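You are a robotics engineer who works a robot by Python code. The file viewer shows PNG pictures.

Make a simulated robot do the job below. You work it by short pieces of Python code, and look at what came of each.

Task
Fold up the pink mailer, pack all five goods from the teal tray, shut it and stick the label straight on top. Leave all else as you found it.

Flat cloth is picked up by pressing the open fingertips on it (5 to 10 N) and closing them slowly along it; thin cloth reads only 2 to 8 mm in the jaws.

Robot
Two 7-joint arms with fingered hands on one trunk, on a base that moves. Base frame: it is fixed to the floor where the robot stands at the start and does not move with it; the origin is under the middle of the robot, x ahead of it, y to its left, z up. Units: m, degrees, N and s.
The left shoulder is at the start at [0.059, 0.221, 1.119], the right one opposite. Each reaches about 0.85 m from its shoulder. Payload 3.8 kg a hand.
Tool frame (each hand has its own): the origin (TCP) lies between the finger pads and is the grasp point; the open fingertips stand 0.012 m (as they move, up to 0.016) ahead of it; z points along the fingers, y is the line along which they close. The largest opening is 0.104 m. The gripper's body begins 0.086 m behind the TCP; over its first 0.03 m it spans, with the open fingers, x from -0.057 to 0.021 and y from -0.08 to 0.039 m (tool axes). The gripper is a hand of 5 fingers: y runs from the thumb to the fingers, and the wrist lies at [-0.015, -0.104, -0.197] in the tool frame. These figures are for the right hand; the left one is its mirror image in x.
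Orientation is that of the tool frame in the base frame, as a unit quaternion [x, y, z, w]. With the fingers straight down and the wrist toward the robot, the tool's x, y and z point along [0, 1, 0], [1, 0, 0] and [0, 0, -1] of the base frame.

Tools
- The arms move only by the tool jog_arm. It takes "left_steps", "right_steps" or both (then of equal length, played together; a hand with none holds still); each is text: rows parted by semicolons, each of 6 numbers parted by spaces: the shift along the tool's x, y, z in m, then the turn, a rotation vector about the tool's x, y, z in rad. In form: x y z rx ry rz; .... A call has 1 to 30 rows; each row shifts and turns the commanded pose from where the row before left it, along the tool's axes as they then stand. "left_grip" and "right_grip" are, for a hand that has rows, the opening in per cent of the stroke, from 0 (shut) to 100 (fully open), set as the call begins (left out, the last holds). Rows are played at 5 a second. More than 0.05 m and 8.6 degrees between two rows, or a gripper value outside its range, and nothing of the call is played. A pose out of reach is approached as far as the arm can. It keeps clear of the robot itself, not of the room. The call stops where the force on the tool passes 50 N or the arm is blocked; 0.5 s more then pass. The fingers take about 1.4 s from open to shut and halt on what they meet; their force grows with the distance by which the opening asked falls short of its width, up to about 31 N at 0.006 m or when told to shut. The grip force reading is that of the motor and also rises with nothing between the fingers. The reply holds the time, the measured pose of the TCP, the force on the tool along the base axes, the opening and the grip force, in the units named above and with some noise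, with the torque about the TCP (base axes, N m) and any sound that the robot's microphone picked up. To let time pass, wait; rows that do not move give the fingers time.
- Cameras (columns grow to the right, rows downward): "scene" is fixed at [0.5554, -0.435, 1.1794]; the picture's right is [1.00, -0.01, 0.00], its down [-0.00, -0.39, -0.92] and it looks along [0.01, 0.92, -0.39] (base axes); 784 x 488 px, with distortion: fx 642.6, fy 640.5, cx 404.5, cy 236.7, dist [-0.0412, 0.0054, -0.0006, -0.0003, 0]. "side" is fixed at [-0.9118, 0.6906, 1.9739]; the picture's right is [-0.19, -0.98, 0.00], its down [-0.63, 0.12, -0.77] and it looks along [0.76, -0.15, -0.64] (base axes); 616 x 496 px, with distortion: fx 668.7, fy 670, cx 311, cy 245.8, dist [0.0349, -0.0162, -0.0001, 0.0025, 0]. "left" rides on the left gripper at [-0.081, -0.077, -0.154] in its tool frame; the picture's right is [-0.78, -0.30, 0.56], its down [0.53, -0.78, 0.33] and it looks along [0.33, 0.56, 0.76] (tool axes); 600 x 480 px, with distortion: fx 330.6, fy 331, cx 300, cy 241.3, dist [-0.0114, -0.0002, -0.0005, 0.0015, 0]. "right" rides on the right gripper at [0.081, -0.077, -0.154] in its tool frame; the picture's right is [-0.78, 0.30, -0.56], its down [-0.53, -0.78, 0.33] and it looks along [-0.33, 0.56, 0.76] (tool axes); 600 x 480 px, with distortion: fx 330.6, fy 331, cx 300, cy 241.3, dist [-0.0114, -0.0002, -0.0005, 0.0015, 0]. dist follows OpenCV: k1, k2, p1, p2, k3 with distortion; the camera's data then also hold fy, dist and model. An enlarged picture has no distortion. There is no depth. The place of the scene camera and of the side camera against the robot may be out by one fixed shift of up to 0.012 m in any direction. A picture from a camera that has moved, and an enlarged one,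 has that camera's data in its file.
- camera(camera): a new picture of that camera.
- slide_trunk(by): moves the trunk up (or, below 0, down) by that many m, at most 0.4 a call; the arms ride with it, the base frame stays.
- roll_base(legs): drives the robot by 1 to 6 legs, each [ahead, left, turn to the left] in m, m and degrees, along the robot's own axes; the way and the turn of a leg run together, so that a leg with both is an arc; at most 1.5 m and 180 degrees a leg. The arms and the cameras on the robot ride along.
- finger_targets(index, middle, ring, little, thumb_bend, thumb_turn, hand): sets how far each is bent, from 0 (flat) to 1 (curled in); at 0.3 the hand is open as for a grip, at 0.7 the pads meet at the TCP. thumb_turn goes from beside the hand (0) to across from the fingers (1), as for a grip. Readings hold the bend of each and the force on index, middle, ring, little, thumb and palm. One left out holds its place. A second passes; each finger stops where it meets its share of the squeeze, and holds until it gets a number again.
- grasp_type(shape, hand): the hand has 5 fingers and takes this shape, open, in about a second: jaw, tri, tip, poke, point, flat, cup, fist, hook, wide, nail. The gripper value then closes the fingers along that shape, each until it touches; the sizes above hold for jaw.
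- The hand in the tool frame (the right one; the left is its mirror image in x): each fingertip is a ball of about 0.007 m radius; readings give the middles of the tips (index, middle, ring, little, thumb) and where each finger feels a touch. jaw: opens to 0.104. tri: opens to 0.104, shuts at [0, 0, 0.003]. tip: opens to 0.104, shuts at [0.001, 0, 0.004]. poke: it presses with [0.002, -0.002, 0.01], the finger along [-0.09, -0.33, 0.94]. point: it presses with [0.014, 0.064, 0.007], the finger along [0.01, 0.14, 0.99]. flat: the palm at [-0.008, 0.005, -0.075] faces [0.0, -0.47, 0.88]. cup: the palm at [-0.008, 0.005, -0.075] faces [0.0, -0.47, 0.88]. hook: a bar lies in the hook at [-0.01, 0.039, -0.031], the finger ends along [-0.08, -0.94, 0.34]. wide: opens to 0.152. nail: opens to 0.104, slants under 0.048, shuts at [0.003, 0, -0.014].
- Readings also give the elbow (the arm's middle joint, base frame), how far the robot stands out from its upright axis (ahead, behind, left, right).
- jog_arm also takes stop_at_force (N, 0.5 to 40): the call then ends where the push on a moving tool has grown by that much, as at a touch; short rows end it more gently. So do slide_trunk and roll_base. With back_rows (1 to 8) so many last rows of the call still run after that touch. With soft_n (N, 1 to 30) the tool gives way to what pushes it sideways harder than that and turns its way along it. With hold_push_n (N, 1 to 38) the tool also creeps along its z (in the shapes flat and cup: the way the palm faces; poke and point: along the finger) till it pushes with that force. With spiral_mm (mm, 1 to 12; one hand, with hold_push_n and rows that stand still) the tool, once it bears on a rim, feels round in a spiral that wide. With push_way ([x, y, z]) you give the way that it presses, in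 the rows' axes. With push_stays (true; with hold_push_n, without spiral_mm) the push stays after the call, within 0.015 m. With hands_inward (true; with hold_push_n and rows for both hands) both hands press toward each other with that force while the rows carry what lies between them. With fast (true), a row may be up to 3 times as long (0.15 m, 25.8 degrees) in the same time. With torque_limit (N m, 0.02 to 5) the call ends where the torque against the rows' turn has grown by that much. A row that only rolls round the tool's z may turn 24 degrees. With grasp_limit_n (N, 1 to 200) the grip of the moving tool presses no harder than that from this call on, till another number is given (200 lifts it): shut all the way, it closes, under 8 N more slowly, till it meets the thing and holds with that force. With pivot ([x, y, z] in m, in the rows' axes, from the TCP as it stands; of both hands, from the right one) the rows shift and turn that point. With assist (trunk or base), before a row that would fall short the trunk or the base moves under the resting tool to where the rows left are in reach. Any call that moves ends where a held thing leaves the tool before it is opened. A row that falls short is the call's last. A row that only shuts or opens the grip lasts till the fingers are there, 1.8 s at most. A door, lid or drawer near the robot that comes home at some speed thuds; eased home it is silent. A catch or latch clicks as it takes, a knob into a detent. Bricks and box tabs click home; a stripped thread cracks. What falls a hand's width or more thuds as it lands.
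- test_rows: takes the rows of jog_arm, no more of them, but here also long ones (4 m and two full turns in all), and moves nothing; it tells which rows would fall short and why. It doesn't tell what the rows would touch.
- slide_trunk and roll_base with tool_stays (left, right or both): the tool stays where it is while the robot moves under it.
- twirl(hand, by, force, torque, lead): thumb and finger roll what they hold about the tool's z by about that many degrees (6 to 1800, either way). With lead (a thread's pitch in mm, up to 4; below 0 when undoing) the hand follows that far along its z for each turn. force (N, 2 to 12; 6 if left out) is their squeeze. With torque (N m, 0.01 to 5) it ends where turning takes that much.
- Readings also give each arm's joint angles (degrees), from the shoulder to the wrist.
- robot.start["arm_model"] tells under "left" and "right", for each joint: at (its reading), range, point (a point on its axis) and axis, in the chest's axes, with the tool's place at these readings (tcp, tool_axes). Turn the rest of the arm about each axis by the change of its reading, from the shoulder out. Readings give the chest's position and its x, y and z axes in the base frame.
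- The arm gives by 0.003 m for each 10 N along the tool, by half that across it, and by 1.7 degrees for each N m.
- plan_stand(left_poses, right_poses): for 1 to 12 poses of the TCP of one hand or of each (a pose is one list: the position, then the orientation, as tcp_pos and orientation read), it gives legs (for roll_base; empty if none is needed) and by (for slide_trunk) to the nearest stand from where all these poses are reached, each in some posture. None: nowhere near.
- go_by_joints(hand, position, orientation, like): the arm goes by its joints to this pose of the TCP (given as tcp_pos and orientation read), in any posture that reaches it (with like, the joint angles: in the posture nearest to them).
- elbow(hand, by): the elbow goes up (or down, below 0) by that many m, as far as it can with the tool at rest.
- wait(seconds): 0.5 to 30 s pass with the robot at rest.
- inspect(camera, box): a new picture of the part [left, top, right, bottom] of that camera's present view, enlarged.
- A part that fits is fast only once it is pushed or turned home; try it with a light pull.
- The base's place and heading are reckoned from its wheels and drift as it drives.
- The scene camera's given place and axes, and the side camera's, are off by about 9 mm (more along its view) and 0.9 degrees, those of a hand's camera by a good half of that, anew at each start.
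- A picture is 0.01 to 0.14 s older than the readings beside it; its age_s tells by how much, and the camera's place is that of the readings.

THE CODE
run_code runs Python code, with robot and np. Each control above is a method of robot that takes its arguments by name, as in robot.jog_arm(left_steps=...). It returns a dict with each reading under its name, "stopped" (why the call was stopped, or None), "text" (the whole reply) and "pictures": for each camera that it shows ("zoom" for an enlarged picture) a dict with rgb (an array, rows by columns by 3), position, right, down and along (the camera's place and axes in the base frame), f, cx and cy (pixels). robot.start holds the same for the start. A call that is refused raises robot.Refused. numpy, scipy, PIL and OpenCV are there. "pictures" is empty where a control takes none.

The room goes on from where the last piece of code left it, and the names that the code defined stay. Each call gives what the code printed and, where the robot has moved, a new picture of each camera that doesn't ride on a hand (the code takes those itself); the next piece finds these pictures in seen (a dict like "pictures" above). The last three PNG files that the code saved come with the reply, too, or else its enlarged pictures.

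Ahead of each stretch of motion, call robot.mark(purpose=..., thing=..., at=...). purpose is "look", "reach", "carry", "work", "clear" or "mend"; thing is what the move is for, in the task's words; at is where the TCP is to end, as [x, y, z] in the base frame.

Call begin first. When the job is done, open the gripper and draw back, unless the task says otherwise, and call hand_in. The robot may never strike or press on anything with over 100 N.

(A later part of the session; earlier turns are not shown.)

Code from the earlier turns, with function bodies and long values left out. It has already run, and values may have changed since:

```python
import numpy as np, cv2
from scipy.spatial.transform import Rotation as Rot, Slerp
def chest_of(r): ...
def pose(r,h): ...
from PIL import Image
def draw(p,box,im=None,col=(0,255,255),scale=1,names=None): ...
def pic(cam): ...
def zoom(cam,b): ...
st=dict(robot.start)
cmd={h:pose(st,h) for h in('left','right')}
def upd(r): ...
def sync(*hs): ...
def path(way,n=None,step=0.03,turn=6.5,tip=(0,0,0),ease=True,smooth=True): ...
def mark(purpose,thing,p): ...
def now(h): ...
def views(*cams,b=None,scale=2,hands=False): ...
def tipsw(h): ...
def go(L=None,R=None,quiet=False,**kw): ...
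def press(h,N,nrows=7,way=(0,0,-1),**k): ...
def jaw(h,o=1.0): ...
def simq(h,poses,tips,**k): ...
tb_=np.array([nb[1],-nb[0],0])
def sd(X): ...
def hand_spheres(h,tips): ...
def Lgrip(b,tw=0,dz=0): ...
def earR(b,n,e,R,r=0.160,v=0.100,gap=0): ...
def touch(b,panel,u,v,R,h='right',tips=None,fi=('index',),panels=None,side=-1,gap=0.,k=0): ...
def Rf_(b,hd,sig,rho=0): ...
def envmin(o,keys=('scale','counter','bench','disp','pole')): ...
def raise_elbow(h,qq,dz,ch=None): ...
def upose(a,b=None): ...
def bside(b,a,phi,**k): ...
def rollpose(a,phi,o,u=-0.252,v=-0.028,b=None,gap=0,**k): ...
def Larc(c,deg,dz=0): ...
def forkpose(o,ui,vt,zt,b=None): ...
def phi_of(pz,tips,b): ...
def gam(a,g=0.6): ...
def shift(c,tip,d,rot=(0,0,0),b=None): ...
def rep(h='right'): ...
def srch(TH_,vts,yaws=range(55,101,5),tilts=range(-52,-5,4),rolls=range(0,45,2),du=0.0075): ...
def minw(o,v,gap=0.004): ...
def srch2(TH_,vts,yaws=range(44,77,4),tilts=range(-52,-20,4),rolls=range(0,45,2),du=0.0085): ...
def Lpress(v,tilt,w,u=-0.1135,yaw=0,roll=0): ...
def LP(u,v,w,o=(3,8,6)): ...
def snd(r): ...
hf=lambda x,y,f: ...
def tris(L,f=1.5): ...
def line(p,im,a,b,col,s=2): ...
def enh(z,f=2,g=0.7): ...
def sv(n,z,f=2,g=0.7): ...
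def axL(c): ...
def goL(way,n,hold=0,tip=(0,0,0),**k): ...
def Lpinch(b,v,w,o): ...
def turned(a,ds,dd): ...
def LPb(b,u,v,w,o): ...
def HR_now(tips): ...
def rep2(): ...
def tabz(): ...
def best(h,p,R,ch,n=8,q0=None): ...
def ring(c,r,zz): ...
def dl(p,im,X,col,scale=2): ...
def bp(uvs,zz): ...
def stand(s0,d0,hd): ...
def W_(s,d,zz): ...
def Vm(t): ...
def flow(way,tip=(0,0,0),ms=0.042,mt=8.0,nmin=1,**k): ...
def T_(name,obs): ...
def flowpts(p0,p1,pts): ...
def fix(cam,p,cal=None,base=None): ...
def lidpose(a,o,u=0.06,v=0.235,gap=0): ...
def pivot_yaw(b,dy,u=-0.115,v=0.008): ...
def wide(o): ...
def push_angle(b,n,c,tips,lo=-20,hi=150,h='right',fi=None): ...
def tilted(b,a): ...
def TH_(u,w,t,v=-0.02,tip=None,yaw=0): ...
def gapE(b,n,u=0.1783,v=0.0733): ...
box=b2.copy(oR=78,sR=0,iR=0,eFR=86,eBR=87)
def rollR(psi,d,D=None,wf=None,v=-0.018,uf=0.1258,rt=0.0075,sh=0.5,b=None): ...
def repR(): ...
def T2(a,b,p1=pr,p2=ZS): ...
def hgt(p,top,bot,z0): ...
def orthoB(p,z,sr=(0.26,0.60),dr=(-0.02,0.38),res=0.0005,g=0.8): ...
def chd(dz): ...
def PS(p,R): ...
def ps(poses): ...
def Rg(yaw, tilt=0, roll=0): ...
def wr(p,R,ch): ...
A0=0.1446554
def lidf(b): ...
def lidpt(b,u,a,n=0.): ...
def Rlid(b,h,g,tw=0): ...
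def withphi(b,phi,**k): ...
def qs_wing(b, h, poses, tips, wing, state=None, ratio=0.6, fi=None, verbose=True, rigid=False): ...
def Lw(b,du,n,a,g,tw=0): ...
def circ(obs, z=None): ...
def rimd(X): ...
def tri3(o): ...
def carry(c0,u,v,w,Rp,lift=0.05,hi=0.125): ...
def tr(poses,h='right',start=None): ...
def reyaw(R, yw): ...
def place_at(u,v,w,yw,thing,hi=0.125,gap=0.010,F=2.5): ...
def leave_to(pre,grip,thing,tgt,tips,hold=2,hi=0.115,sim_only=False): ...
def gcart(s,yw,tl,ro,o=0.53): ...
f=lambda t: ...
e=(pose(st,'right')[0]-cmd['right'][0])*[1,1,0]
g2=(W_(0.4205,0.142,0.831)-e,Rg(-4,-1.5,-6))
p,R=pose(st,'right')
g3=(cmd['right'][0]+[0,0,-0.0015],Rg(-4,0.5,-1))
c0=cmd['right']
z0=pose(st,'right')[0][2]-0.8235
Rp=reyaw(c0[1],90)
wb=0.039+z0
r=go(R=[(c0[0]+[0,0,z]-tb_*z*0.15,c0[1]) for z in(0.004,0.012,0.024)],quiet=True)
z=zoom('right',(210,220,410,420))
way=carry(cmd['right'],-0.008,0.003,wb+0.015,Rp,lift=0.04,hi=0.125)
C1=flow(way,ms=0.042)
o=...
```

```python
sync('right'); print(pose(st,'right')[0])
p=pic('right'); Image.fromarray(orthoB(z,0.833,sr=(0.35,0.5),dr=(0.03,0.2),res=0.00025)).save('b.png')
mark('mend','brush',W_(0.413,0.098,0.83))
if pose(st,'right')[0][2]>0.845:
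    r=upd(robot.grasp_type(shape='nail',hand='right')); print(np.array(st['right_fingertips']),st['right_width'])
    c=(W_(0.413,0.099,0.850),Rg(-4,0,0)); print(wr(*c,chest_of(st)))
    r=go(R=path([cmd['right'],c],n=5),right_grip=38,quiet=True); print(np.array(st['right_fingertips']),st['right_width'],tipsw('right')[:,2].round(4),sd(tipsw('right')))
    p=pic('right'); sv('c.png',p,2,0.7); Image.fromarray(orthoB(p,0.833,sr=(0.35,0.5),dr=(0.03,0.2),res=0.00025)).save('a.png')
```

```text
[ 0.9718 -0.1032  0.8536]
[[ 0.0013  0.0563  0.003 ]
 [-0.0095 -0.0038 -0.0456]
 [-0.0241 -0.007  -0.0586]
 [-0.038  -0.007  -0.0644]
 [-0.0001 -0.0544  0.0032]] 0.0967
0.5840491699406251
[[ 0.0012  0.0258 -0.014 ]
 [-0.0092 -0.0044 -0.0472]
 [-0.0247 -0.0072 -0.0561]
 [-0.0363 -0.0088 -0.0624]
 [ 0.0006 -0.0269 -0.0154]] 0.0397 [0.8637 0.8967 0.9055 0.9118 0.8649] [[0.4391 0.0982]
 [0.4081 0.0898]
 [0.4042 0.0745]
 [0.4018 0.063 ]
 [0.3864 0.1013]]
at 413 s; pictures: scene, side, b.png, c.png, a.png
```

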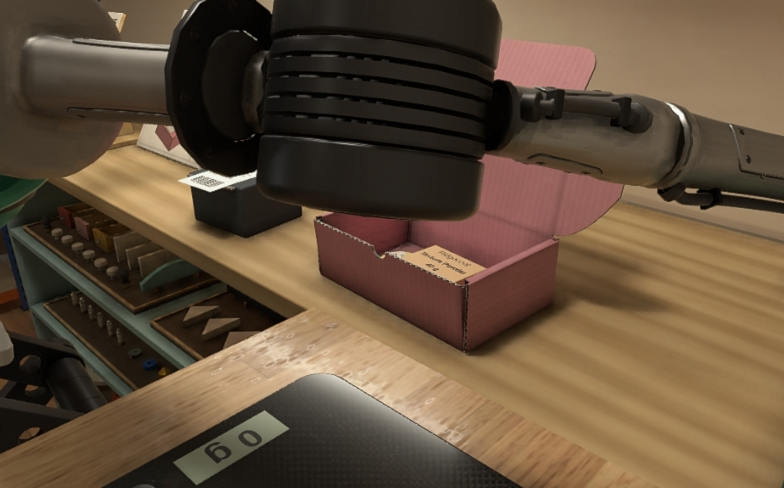

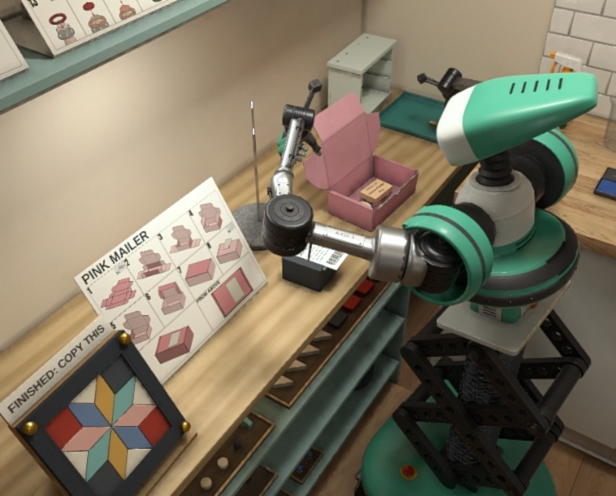

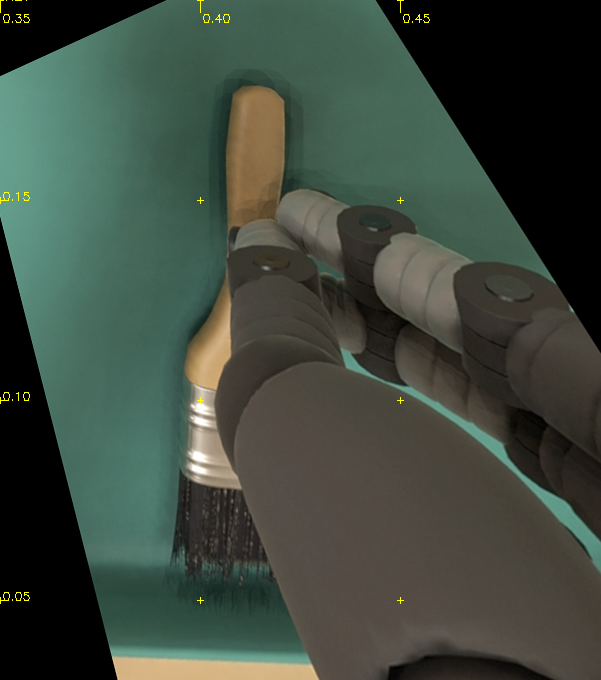

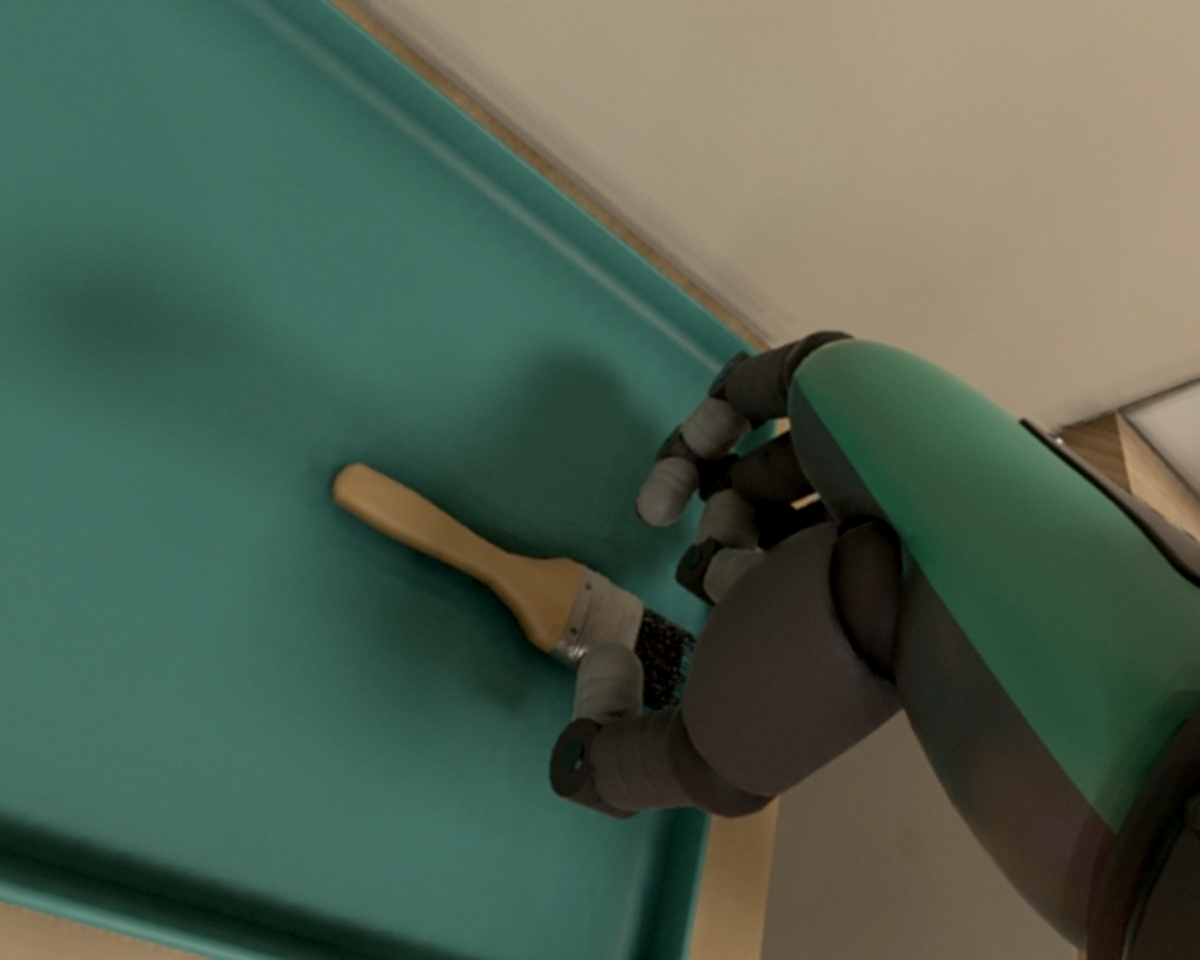

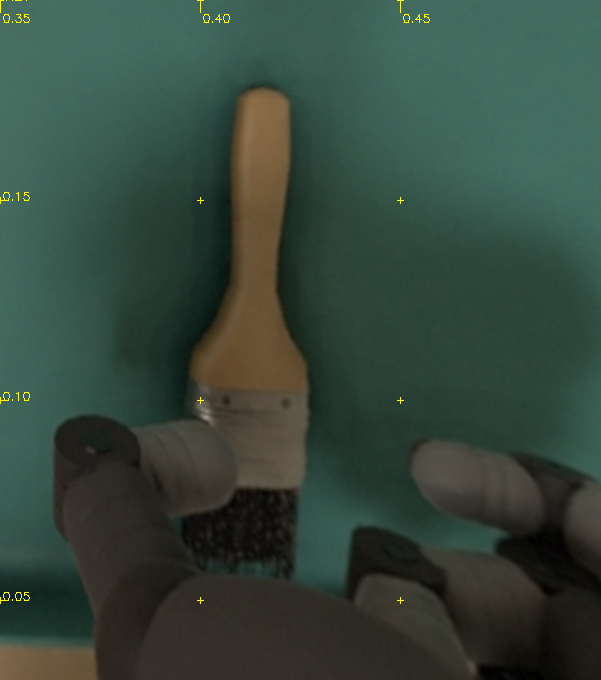

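```python
e=(pose(st,'right')[0]-cmd['right'][0])*[1,1,0]
c=(W_(0.413,0.099,0.815)-e,Rg(-3,0.8,0))
r=go(R=path([cmd['right'],c],n=5,ease=False),stop_at_force=2,quiet=True)
print(r['stopped'],st['right_wrist_force'],st['right_finger forces'],tipsw('right')[[0,4],2].round(4),sd(tipsw('right'))[[0,4]],r.get('right_touch'))
if tipsw('right')[[0,4],2].max()<0.836:
    r=press('right',3,nrows=2,quiet=True); print(st['right_wrist_force'],st['right_finger forces'],tipsw('right')[[0,4],2].round(4))
    r=press('right',3,nrows=6,quiet=True,right_grip=0,grasp_limit_n=6); print(r['stopped'],st['right_finger forces'],st['right_width'],tipsw('right')[[0,4],2].round(4),r.get('right_touch'),np.array(st['right_fingertips'])[[0,4]],st['right_wrist_force'])
z=zoom('right',(210,200,410,400)); sv('c.png',z,2,0.7)
```

```text
stopped in row 5 (right hand): the force on the tool changed by as much as was asked; the commanded pose now lies on the row's line, as far along as the tool got [-0.9, -0.1, -0.4] [0.0, 0.0, 0.0, 0.0, 0.1, 0.0] [0.8323 0.8321] [[0.4403 0.0994]
 [0.3845 0.1031]] None
[-0.2, -0.1, 2.0] [1.4, 0.1, 0.1, 0.0, 1.5, 0.0] [0.8316 0.8314]
None [8.1, 0.0, 0.0, 0.0, 8.3, 0.1] 0.0254 [0.8309 0.8315] [[0.0035, 0.0147, -0.013], None, None, None, [0.002, -0.017, -0.0136]] [[ 0.0037  0.0196 -0.0136]
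 [ 0.0013 -0.0209 -0.0148]] [-0.7, 1.7, 4.0]
at 418 s; pictures: scene, side, c.png
```

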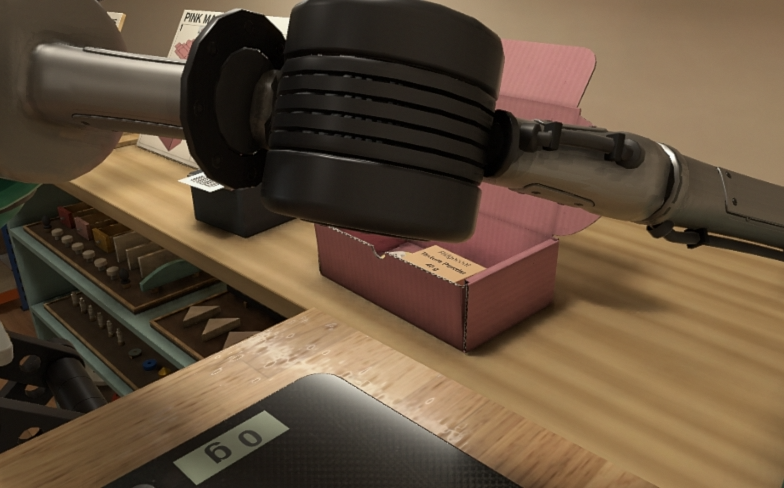

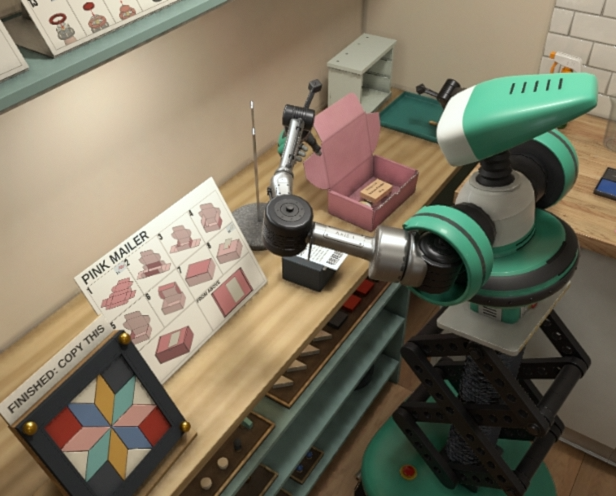

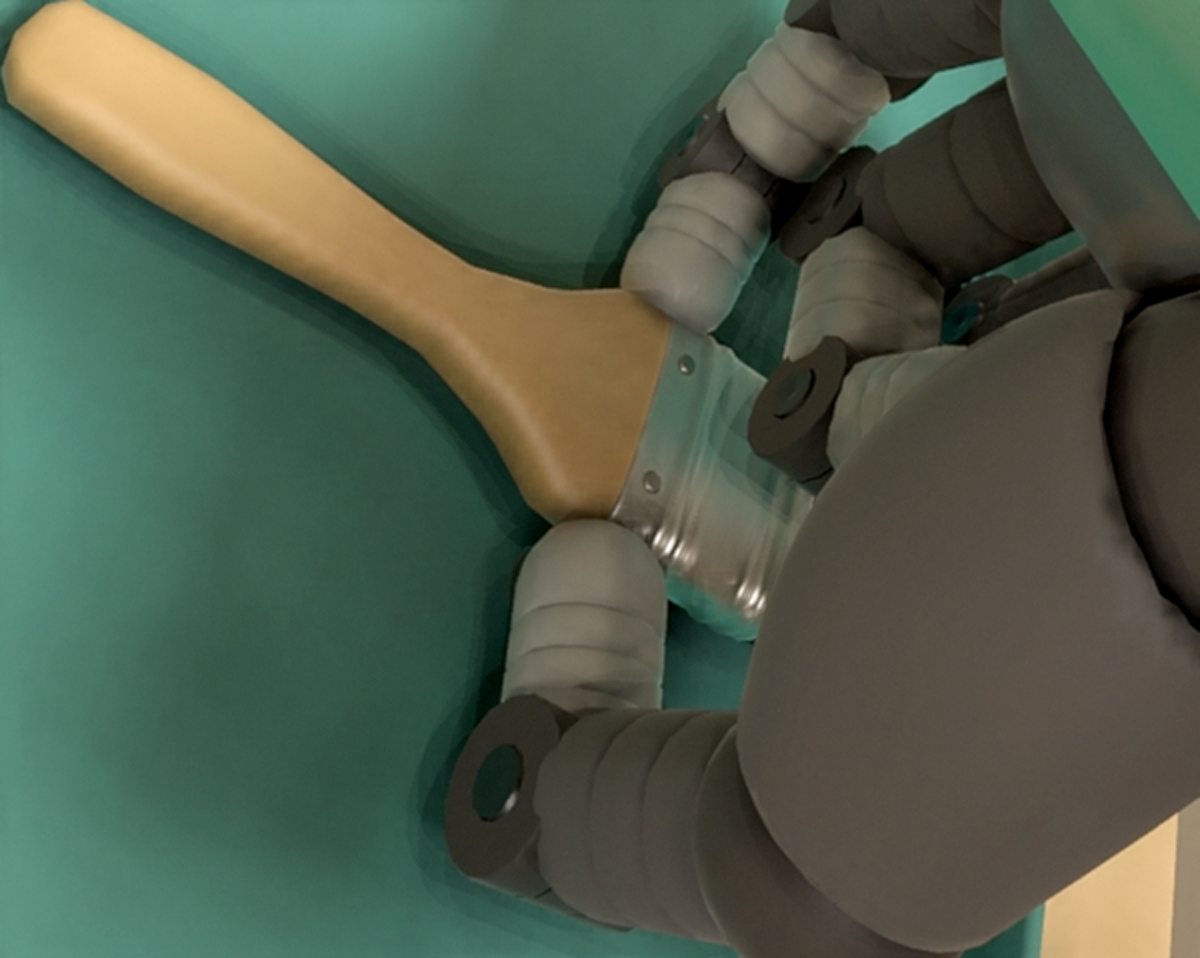

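```python
c0=cmd['right']; z0=pose(st,'right')[0][2]-0.8235
Rp=reyaw(c0[1],88); wb=0.039+z0; TN=np.array(st['right_fingertips'])
mark('carry','brush',box.P(0.020,0.003,wb))
r=go(R=[(c0[0]+[0,0,z],c0[1]) for z in(0.006,0.014,0.022,0.030)],quiet=True)
print(r['stopped'],st['right_finger forces'],st['right_width'],r.get('right_touch'))
z=zoom('right',(180,180,420,420)); sv('c.png',z,2,0.7)
way=carry(cmd['right'],0.020,0.003,wb+0.015,Rp,lift=0.035,hi=0.115); del way[1]
C1=flow(way,ms=0.040); o,q2=simq('right',C1+[(box.P(0.020,0.003,wb-0.003),Rp)],TN,box=box,other=now('left'),thr=0.016,skip=('floor','bench','tray')); print(envmin(o),tr(C1[:30]),wb)
```

```text
None [6.3, 0.0, 0.1, 0.1, 6.4, 0.0] 0.0249 [[0.0034, 0.0146, -0.0135], None, None, None, [0.0022, -0.0156, -0.0154]]
   21   ('q', [109.0, 71.0, -114.0, 127.0, -133.0, 59.0, -109.0], 'elb', [0.27, -0.31, 0.31])
{'scale': 136, 'counter': 125, 'bench': 39, 'disp': 218, 'pole': 315} OK 0.03249999999999994
at 419 s; pictures: scene, side, c.png
```

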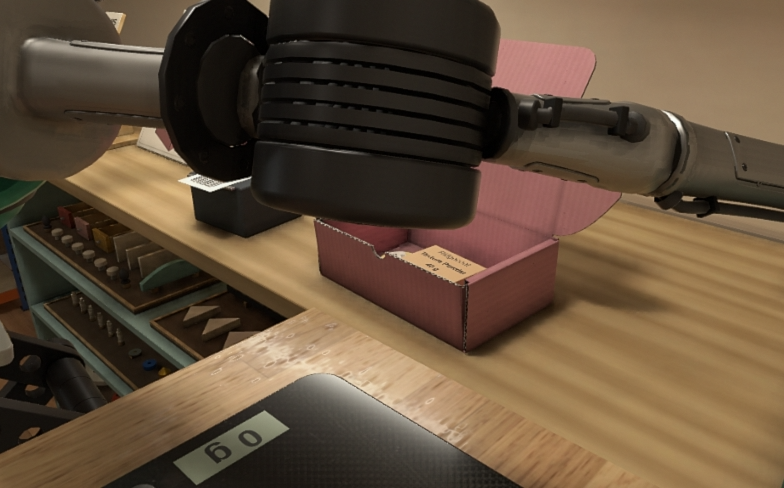

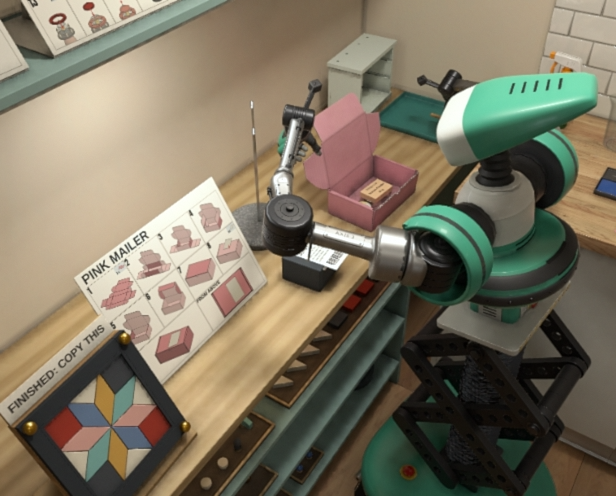

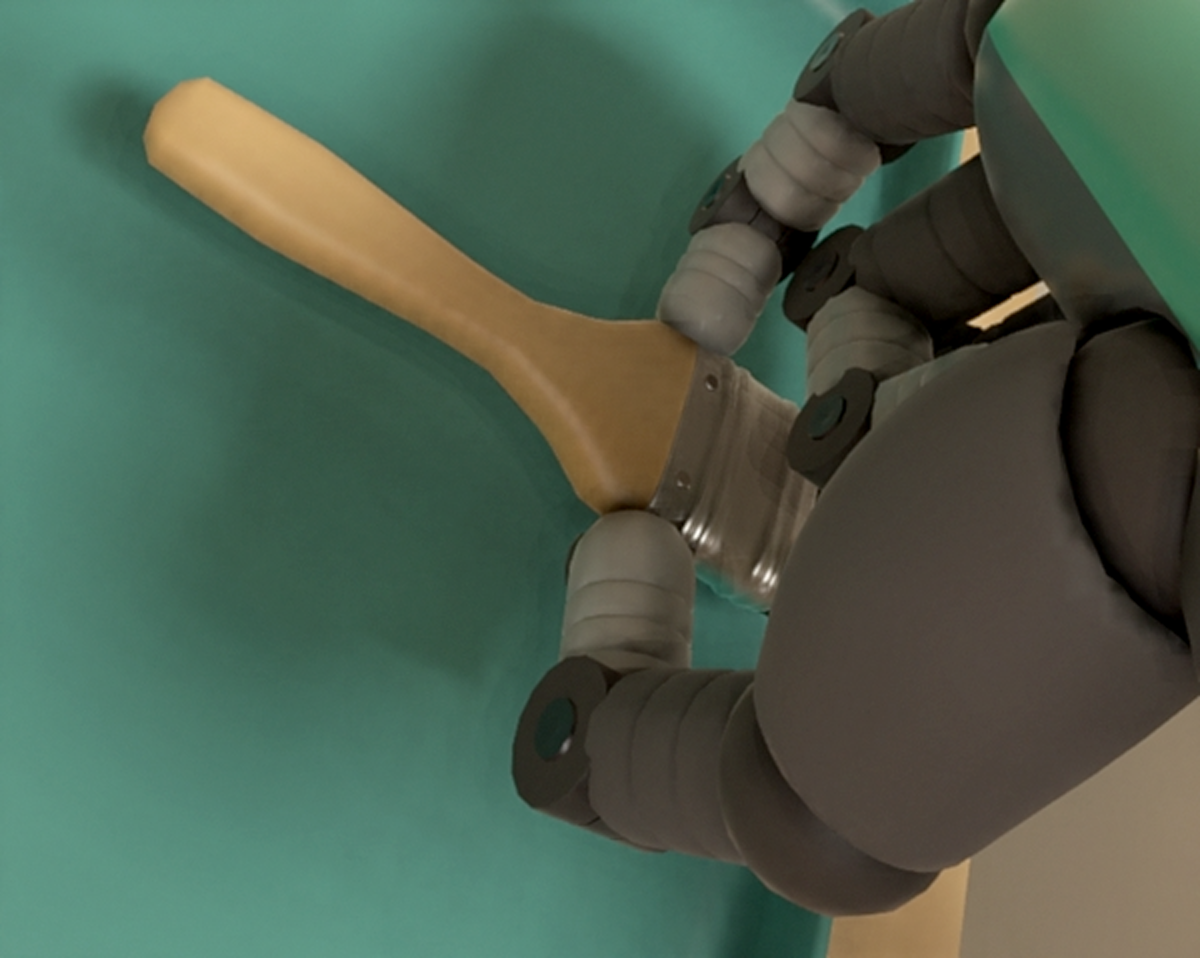

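```python
r=go(R=C1,quiet=True); print(r['stopped'],st['right_finger forces'],st['right_width'],box.inv(pose(st,'right')[0])); snd(r)
if not r['stopped']:
    r=go(R=path([cmd['right'],(box.P(0.020,0.003,wb-0.008),Rp)],n=4,ease=False),stop_at_force=1.8,quiet=True)
    print('down',r['stopped'],st['right_wrist_force'],'at',box.inv(pose(st,'right')[0]).round(4),st['right_finger forces']); snd(r)
V=views('right','left',b=box)
```

```text
None [6.0, 0.0, 0.1, 0.1, 6.0, 0.1] 0.0249 [[0.0202 0.0026 0.0471]]
down stopped in row 4 (right hand): the force on the tool changed by as much as was asked; the commanded pose now lies on the row's line, as far along as the tool got [-0.2, -0.6, -0.2] at [[0.0193 0.0018 0.0284]] [6.7, 0.0, 0.0, 0.0, 6.3, 0.0]
at 425 s; pictures: scene, side, v_right.png, v_left.png
```

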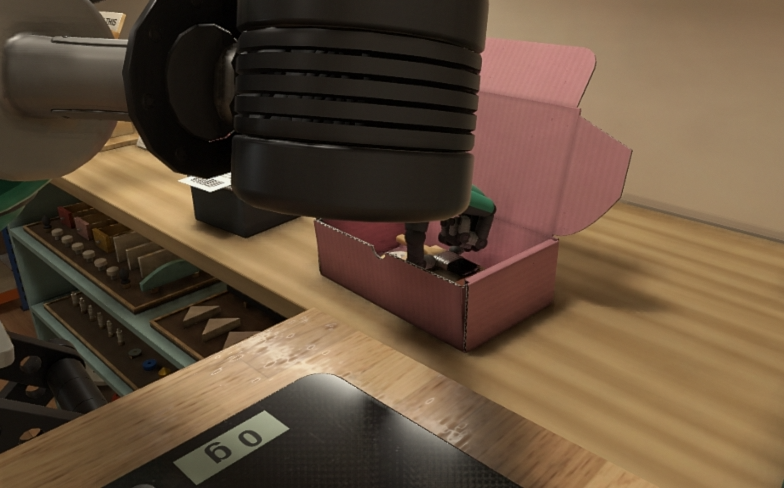

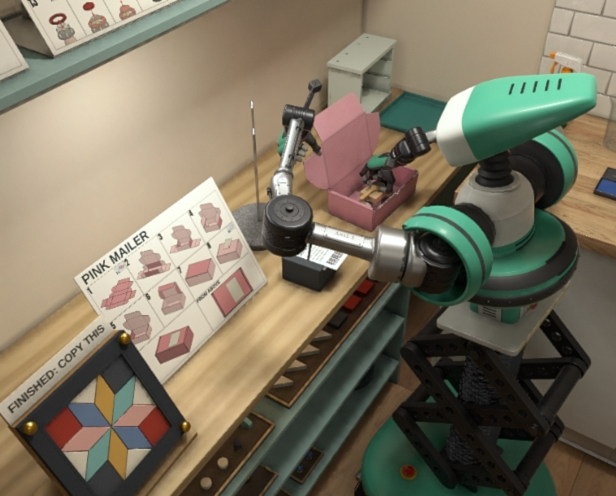

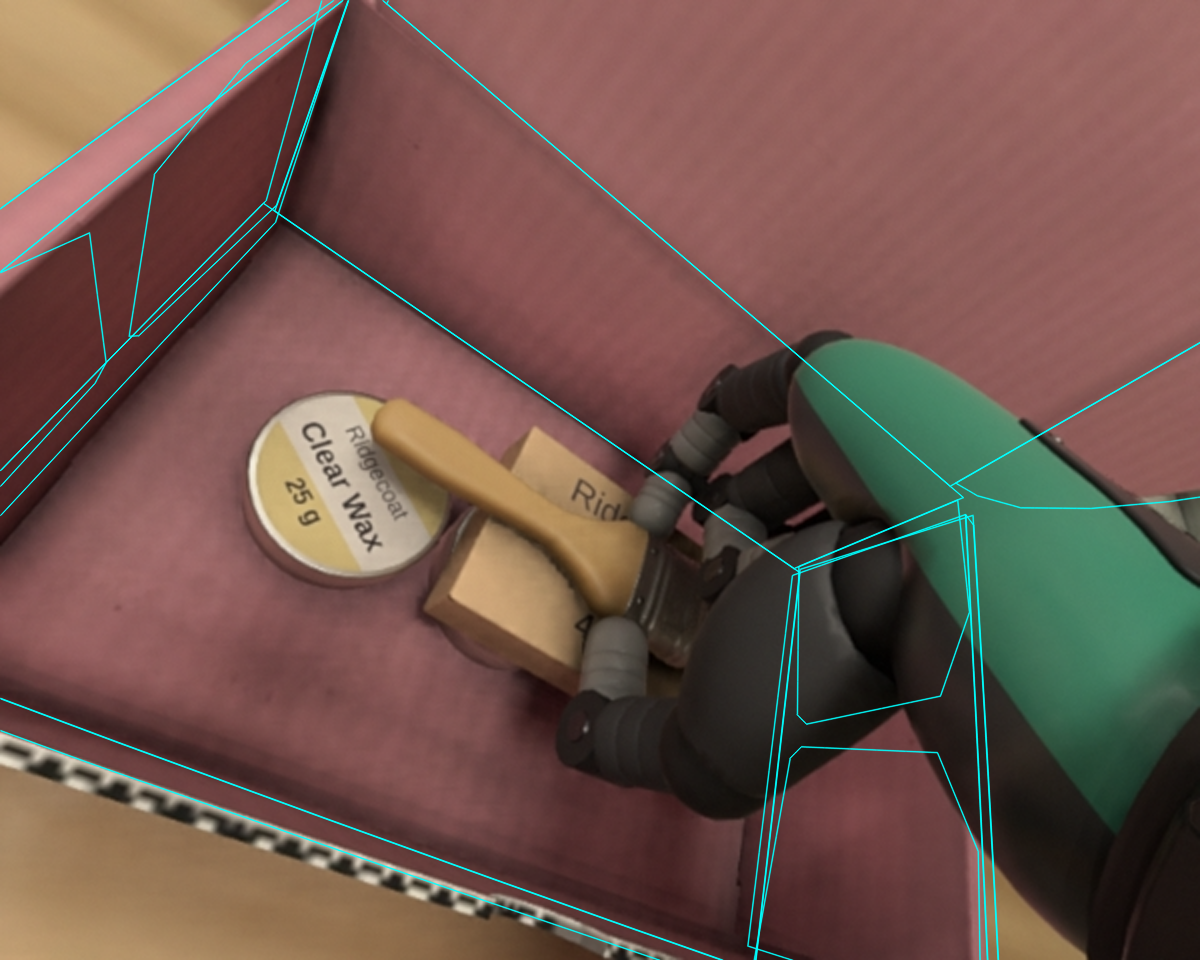

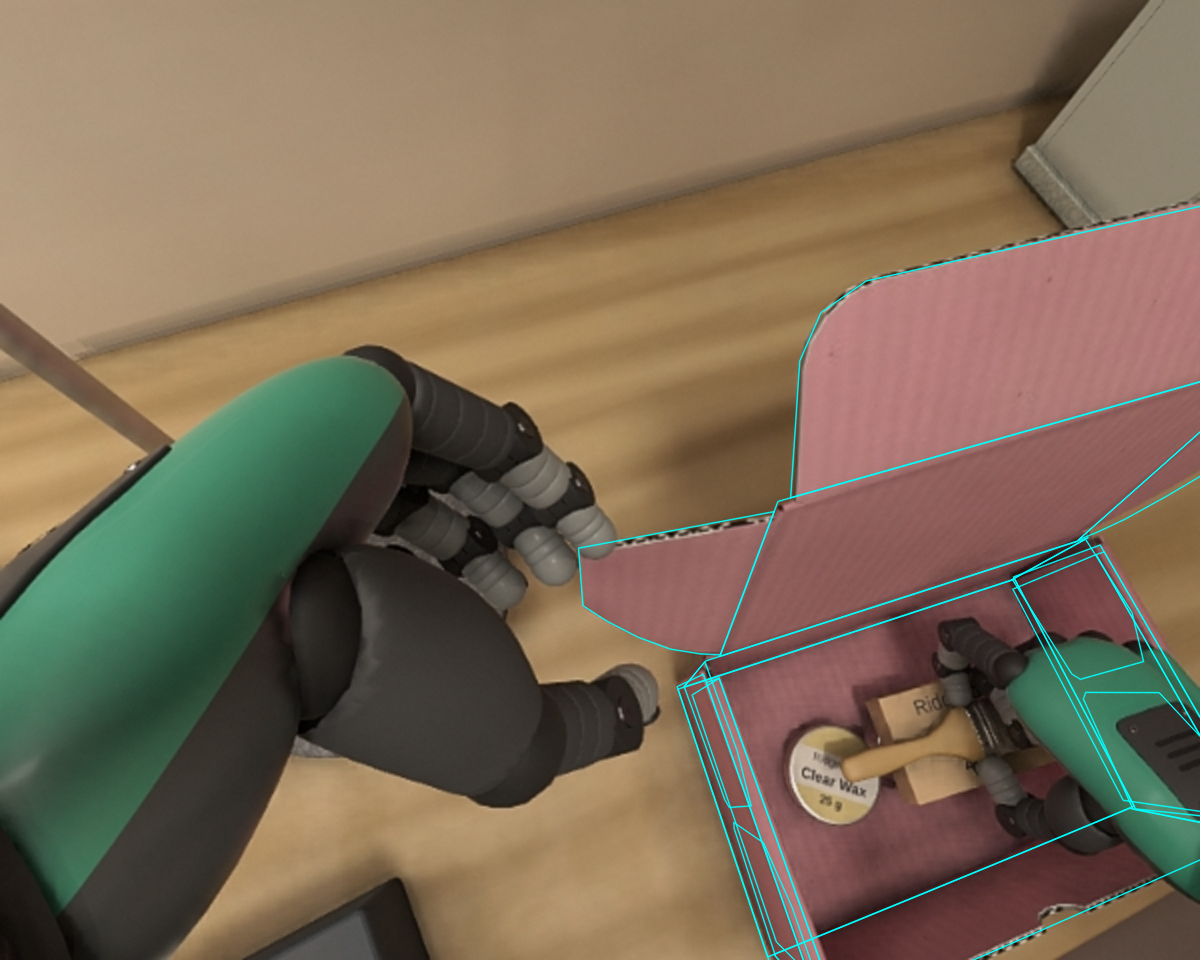

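```python
sync('right')
for g,u,a in[(45,0.080,0.108),(45,0.084,0.112),(38,0.080,0.110),(52,0.084,0.106)]:
    c=(lidpt(box,u,a),Rlid(box,'right',g)); print(g,u,a)
    o,qq=simq('right',[(c[0]-0.06*c[1][:,2],c[1]),c],jaw('right',0.35),box=box,thr=0.02)
    o,qq=simq('right',[c],jaw('right',0.03),box=box,thr=0.02,q0=qq,skip=('lid',))
    T=jaw('right',0.03)@c[1].T+c[0]; Rl,tl=box.T('lid'); print('   tips u,a',(((T-tl)@Rl)[:,:2]-[0,A0]).round(3).tolist())
```

```text
45 0.08 0.108
   0  index/flap:14 ring/wR:18 middle/wR:19 index/lid:20 
   1  palm/wR:10 little/wR:12 index/flap:14 palm/flap:14 index/lid:17 middle/lid:17 thumb/lid:17 ring/lid:18 ring/wR:20 ('q', [112.0, 66.0, -102.0, 79.0, -51.0, 58.0, -158.0], 'elb', [0.26, -0.29, 0.32])
   0  little/wR:3 ring/wR:4 palm/wR:10 index/flap:11 palm/flap:14 middle/wR:15 thumb/flap:16 thumb/wR:16 index/wR:18 ('q', [112.0, 66.0, -102.0, 79.0, -51.0, 58.0, -158.0], 'elb', [0.26, -0.29, 0.32])
   tips u,a [[0.073, 0.109], [0.085, 0.097], [0.099, 0.089], [0.118, 0.087], [0.078, 0.106]]
45 0.084 0.112
   0  index/flap:15 
   1  index/flap:15 little/wR:15 palm/wR:15 index/lid:17 middle/lid:17 thumb/lid:17 palm/flap:18 ring/lid:18 ring/wR:18 ('q', [112.0, 66.0, -101.0, 78.0, -51.0, 59.0, -159.0], 'elb', [0.26, -0.29, 0.32])
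   0  ring/wR:2 little/wR:3 index/flap:11 middle/wR:12 palm/wR:15 thumb/wR:15 thumb/flap:16 index/wR:16 palm/flap:18 ('q', [112.0, 66.0, -101.0, 78.0, -51.0, 59.0, -159.0], 'elb', [0.26, -0.29, 0.32])
   tips u,a [[0.077, 0.113], [0.089, 0.101], [0.103, 0.093], [0.122, 0.091], [0.082, 0.11]]
38 0.08 0.11
   0  ring/wR:17 index/flap:18 middle/wR:18 little/wR:18 
   1  palm/wR:3 little/wR:9 index/lid:17 middle/lid:17 index/flap:17 thumb/lid:17 ring/lid:18 little/lid:19 ('q', [110.0, 67.0, -101.0, 78.0, -44.0, 56.0, -161.0], 'elb', [0.26, -0.3, 0.32])
   0  palm/wR:3 little/wR:3 ring/wR:6 index/flap:13 thumb/wR:16 middle/wR:16 index/wR:16 thumb/flap:17 ('q', [110.0, 67.0, -101.0, 78.0, -44.0, 56.0, -161.0], 'elb', [0.26, -0.3, 0.32])
   tips u,a [[0.073, 0.112], [0.083, 0.099], [0.096, 0.088], [0.115, 0.084], [0.077, 0.108]]
52 0.084 0.106
   0  index/flap:13 
   1  palm/flap:9 index/flap:12 little/wR:16 index/lid:17 middle/lid:17 thumb/lid:17 ring/lid:18 ring/wR:18 palm/wR:18 ('q', [114.0, 64.0, -102.0, 79.0, -58.0, 61.0, -157.0], 'elb', [0.26, -0.29, 0.33])
   0  ring/wR:1 little/wR:3 palm/flap:9 index/flap:10 middle/wR:11 thumb/flap:16 thumb/wR:16 index/wR:17 palm/wR:18 ('q', [114.0, 64.0, -102.0, 79.0, -58.0, 61.0, -157.0], 'elb', [0.26, -0.29, 0.33])
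   tips u,a [[0.077, 0.106], [0.09, 0.096], [0.105, 0.089], [0.124, 0.089], [0.082, 0.103]]
at 425 s; pictures: none, as the robot has not moved
```

```python
NG=(45,0.081,0.109)
cN=(lidpt(box,NG[1],NG[2]),Rlid(box,'right',NG[0])); preN=(cN[0]-0.055*cN[1][:,2],cN[1])
c0=cmd['right']; b0=box.inv(c0[0])[0]; f=lambda t:Slerp([0,1],Rot.from_matrix([c0[1],cN[1]]))(t).as_matrix()
midR=(box.P(0.05,-0.002,0.115),f(0.15))
WA=flow([c0,(box.P(b0[0],b0[1],0.06),c0[1]),midR],ms=0.035)
over=(preN[0]-0.012*cN[1][:,2]+box.R@np.array([0,0,0.0]),cN[1])
WB=flow([midR,(box.P(0.115,0.02,0.20),f(0.7)),(over[0]+box.R@np.array([0.004,-0.02,0.008]),f(0.97)),preN,cN],ms=0.035)
o,qq=simq('right',WA,TN,box=box,thr=0.015)
print('open'); o,qq=simq('right',[midR],jaw('right',1.0),box=box,thr=0.015,q0=qq)
o,qq=simq('right',WB,jaw('right',0.36),box=box,thr=0.015,q0=qq); print(tr(WA+WB),len(WA),len(WB))
b96=withphi(box,96); cN2=(lidpt(b96,NG[1],NG[2]),Rlid(b96,'right',NG[0]))
oR,qq=simq('right',[cN2],jaw('right',0.03),box=b96,thr=0.0,q0=qq); print(tr([midR,cN,cN2]))
tipsO=jaw('left',0.5); TT=tipsO[4]
way=[cmd['left'],Lw(b96,-0.050,0.008,0.142,52),Lw(b96,-0.044,0.038,0.118,50),Lw(b96,-0.044,0.034,0.088,48)]
AP=flow(way,tip=TT,ms=0.02)
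print('L approach'); o,qL_=simq('left',AP,tipsO,box=b96,thr=0.025,other=oR[-1])
way=[way[-1],Lw(b96,-0.044,0.0,0.084,47),Lw(b96,-0.034,-0.030,0.080,45),Lw(b96,-0.012,-0.046,0.074,43),Lw(b96,0.012,-0.044,0.068,41),Lw(b96,0.032,-0.034,0.063,40)]
SW=path(way,n=12,tip=TT,ease=False)
bs=qs_wing(b96,'left',[way[0]]+SW,tipsO,'wL',rigid=True)
o,qq=simq('left',SW,tipsO,box=bs[1:],other=oR[-1],thr=0.02,skip=('wL',),q0=qL_); print(tr((AP+SW)[:30],'left'))
```

```text
3   ('q', [118.0, 80.0, -107.0, 126.0, -110.0, 62.0, -126.0], 'elb', [0.29, -0.36, 0.31])
open
   0   ('q', [118.0, 80.0, -107.0, 126.0, -110.0, 62.0, -126.0], 'elb', [0.29, -0.36, 0.31])
   7  ring/wR:11 middle/wR:13 
   8  index/flap:12 ring/wR:13 
   9  index/flap:15 
   10  thumb/lid:11 thumb/wR:11 thumb/flap:12 
   11  thumb/lid:12 
   12  palm/wR:11 little/wR:13 index/flap:14 palm/flap:15 ('q', [113.0, 66.0, -102.0, 78.0, -51.0, 58.0, -159.0], 'elb', [0.26, -0.29, 0.32])
OK 4 13
   0   ('q', [112.0, 73.0, -102.0, 89.0, -52.0, 50.0, -161.0], 'elb', [0.28, -0.33, 0.32])
OK
L approach
   0  middle/wL:25 
   3  thumb/wL:19 
   4  thumb/wL:13 
   5  thumb/wL:14 palm/pole:23 
   6  thumb/wL:9 palm/pole:22 
   7  thumb/wL:2 palm/pole:23 
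   8  thumb/wL:-5 palm/pole:24 ('q', [101.0, 31.0, -90.0, 85.0, 78.0, -43.0, 78.0], 'elb', [-0.55, -0.14, 0.3])
  0 wing -12 lid +0 thumb gap 0.6 at b=68 a=112 side -13
  1 wing -1 lid +0 thumb gap 0.7 at b=61 a=105 side -14
  2 wing 10 lid +0 thumb gap 0.4 at b=59 a=103 side -13
  3 wing 21 lid +0 thumb gap 0.3 at b=58 a=102 side -13
  4 wing 32 lid +0 thumb gap -0.1 at b=59 a=100 side -13
  5 wing 46 lid +0 thumb gap 0.4 at b=43 a=81 side -11
  6 wing 60 lid +0 thumb gap -0.0 at b=43 a=79 side -10
  7 wing 76 lid +0 thumb gap 0.1 at b=43 a=77 side -11
  8 wing 89 lid +0 thumb gap 0.1 at b=45 a=74 side -11
  9 wing 103 lid +0 thumb gap 0.1 at b=44 a=71 side -11
  10 wing 119 lid +0 thumb gap -0.0 at b=43 a=68 side -10
  11 wing 134 lid +0 thumb gap 0.3 at b=43 a=66 side -11
  12 wing 148 lid +0 thumb gap -0.2 at b=44 a=63 side -10
   7  index/lid:13 middle/lid:19 
   8  index/lid:11 middle/lid:13 
   9  index/lid:14 middle/lid:14 ring/lid:17 
   10  index/lid:18 middle/lid:18 ring/lid:19 
   11  palm/lid:20 ('q', [96.0, 28.0, -91.0, 98.0, 56.0, -40.0, 107.0], 'elb', [-0.54, -0.14, 0.28])
OK
at 425 s; pictures: scene, side
```

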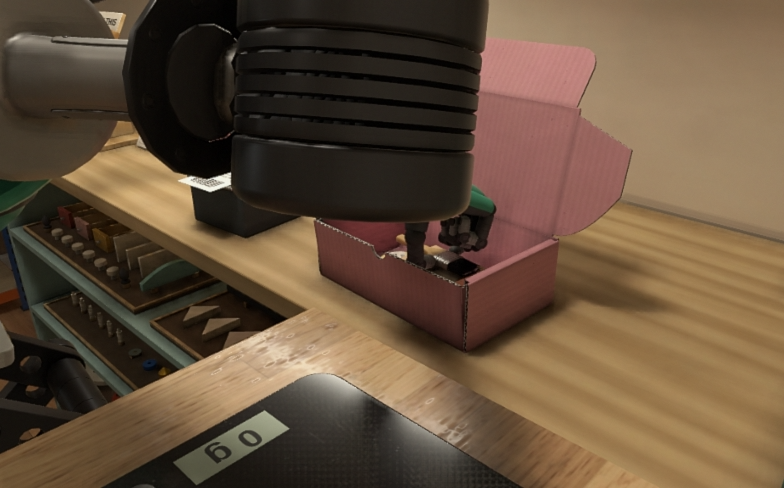

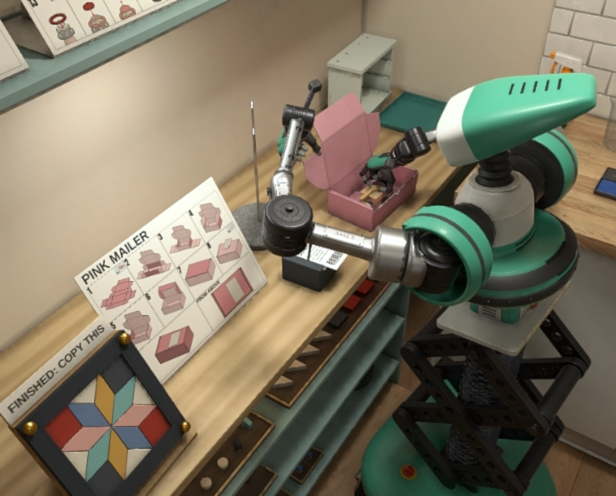

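```python
mark('clear','brush',midR[0])
r=go(R=[c0]*2+WA,right_grip=37,quiet=True); print(r['stopped']); snd(r)
mark('reach','lid of the pink mailer',cN[0])
r=upd(robot.grasp_type(shape='jaw',hand='right'))
r=go(R=WB,right_grip=38,quiet=True); print(r['stopped'],((pose(st,'right')[0]-cN[0])*1000).round(1),st['right_finger forces'],st['right_joint angles'])
V=views('right','left',b=box)
```

```text
None
None [-1.2  1.3  0.2] [0.0, 0.1, 0.0, 0.1, 0.1, 0.0] [113.1, 66.1, -101.8, 79.0, -50.8, 58.3, -158.2]
at 433 s; pictures: scene, side, v_right.png, v_left.png
```

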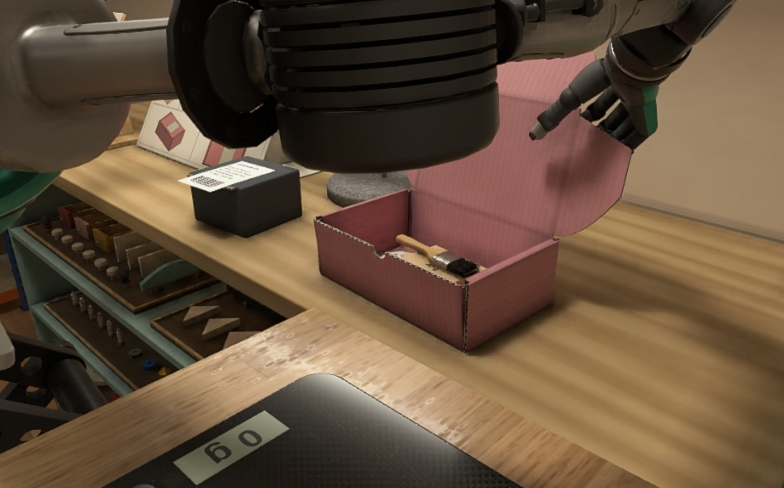

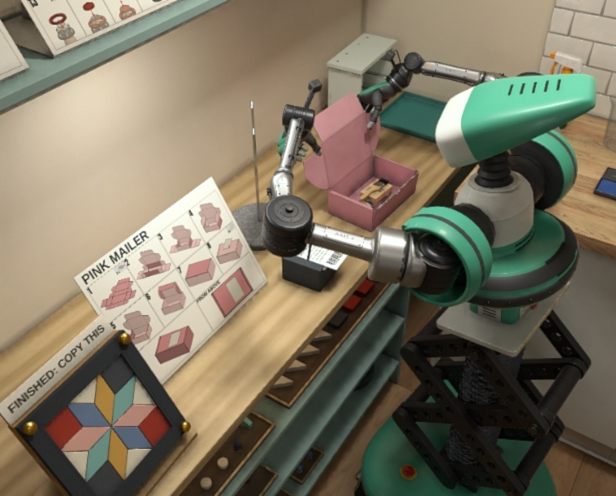

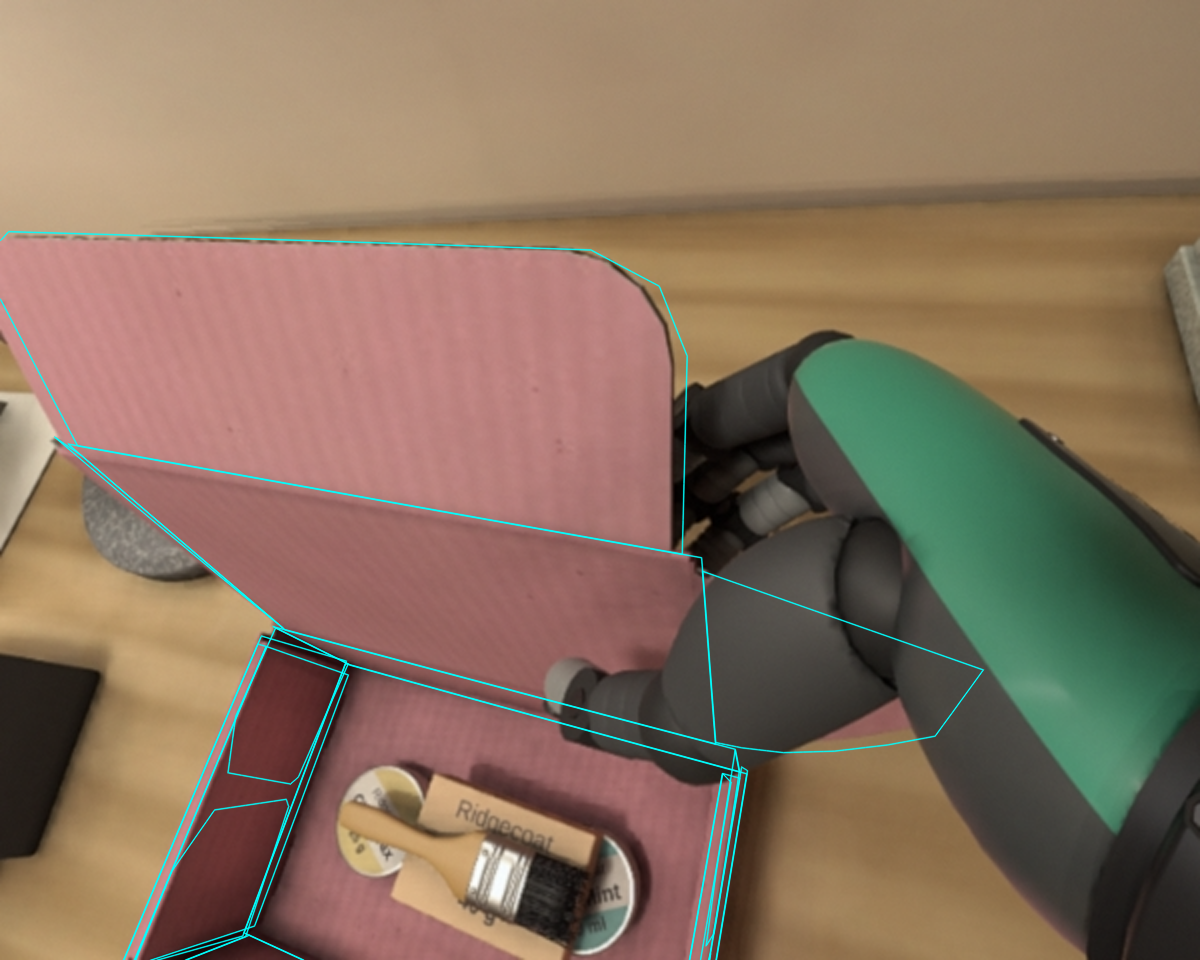

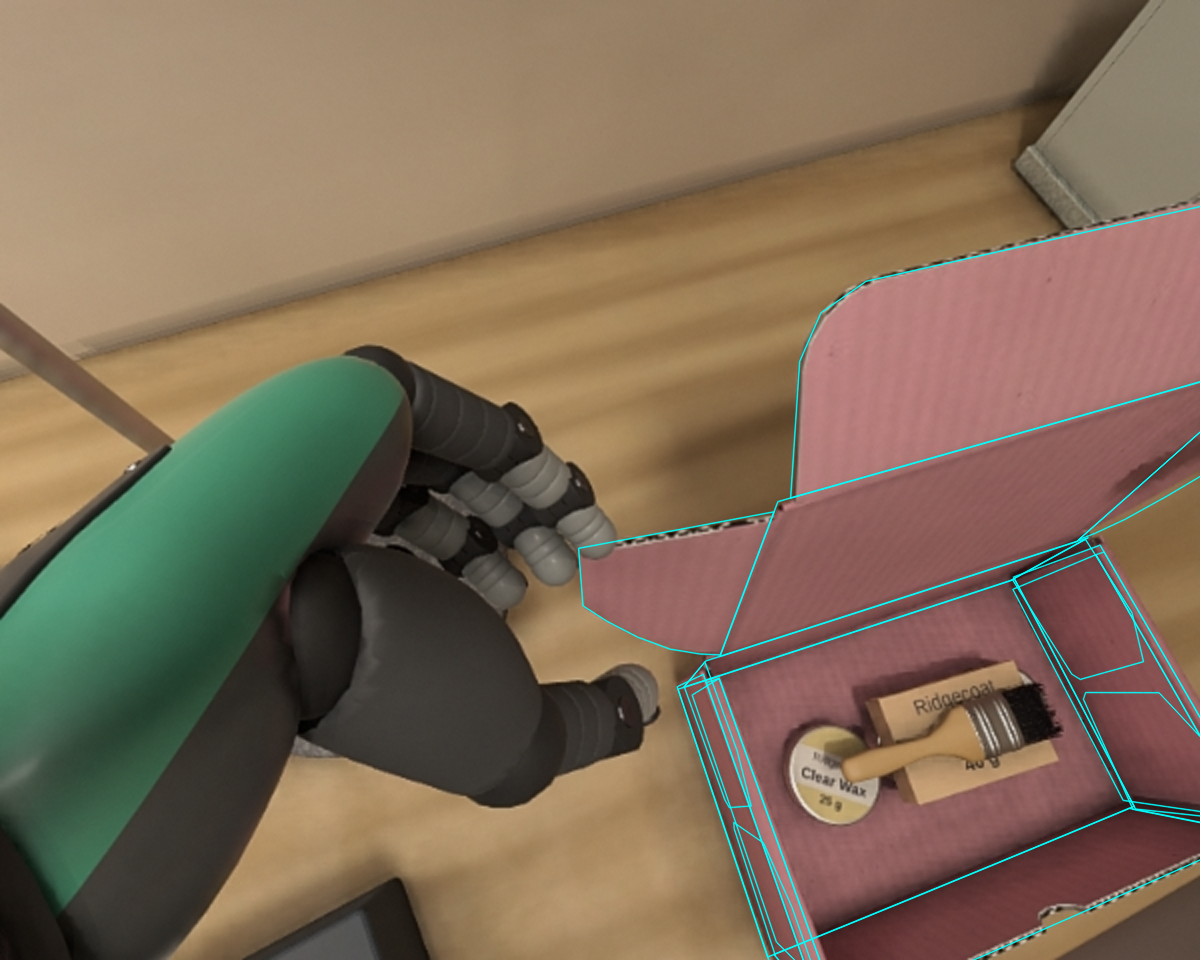

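```python
r=go(R=[cmd['right']]*5,right_grip=0,grasp_limit_n=200,quiet=True); print(r['stopped'],st['right_finger forces'],st['right_width'],st['right_wrist_force'])
mark('work','lid of the pink mailer',cN2[0])
r=go(R=path([cmd['right'],cN2],n=3),quiet=True); print(r['stopped'],st['right_finger forces'],st['right_wrist_force'])
U_,A_,N_=lidf(b96)
r=press('right',15,nrows=5,way=-A_,push_stays=True,quiet=True); print(r['stopped'],st['right_finger forces'],st['right_wrist_force'],st['right_torque'],(b96.inv(pose(st,'right')[0])-b96.inv(cN2[0]))*1000)
V=views('left',b=b96); z1=zoom('side',(290,85,425,240))
Image.fromarray(draw(z1,b96,scale=2,names=['lid','flap','wL','wR','B','F','oL','oR'])).save('a.png')
```

```text
None [18.5, 7.0, 3.0, 1.4, 29.3, 0.0] 0.0 [0.4, -0.3, 0.4]
None [19.1, 7.0, 2.8, 0.9, 29.1, 0.1] [0.9, -0.1, -0.6]
None [19.6, 7.7, 3.1, 0.1, 29.9, 0.1] [2.2, 2.8, 13.2] [0.05, 0.03, 0.02] [[ 1.0652  0.1963 -2.1453]]
at 438 s; pictures: scene, side, v_left.png, a.png
```

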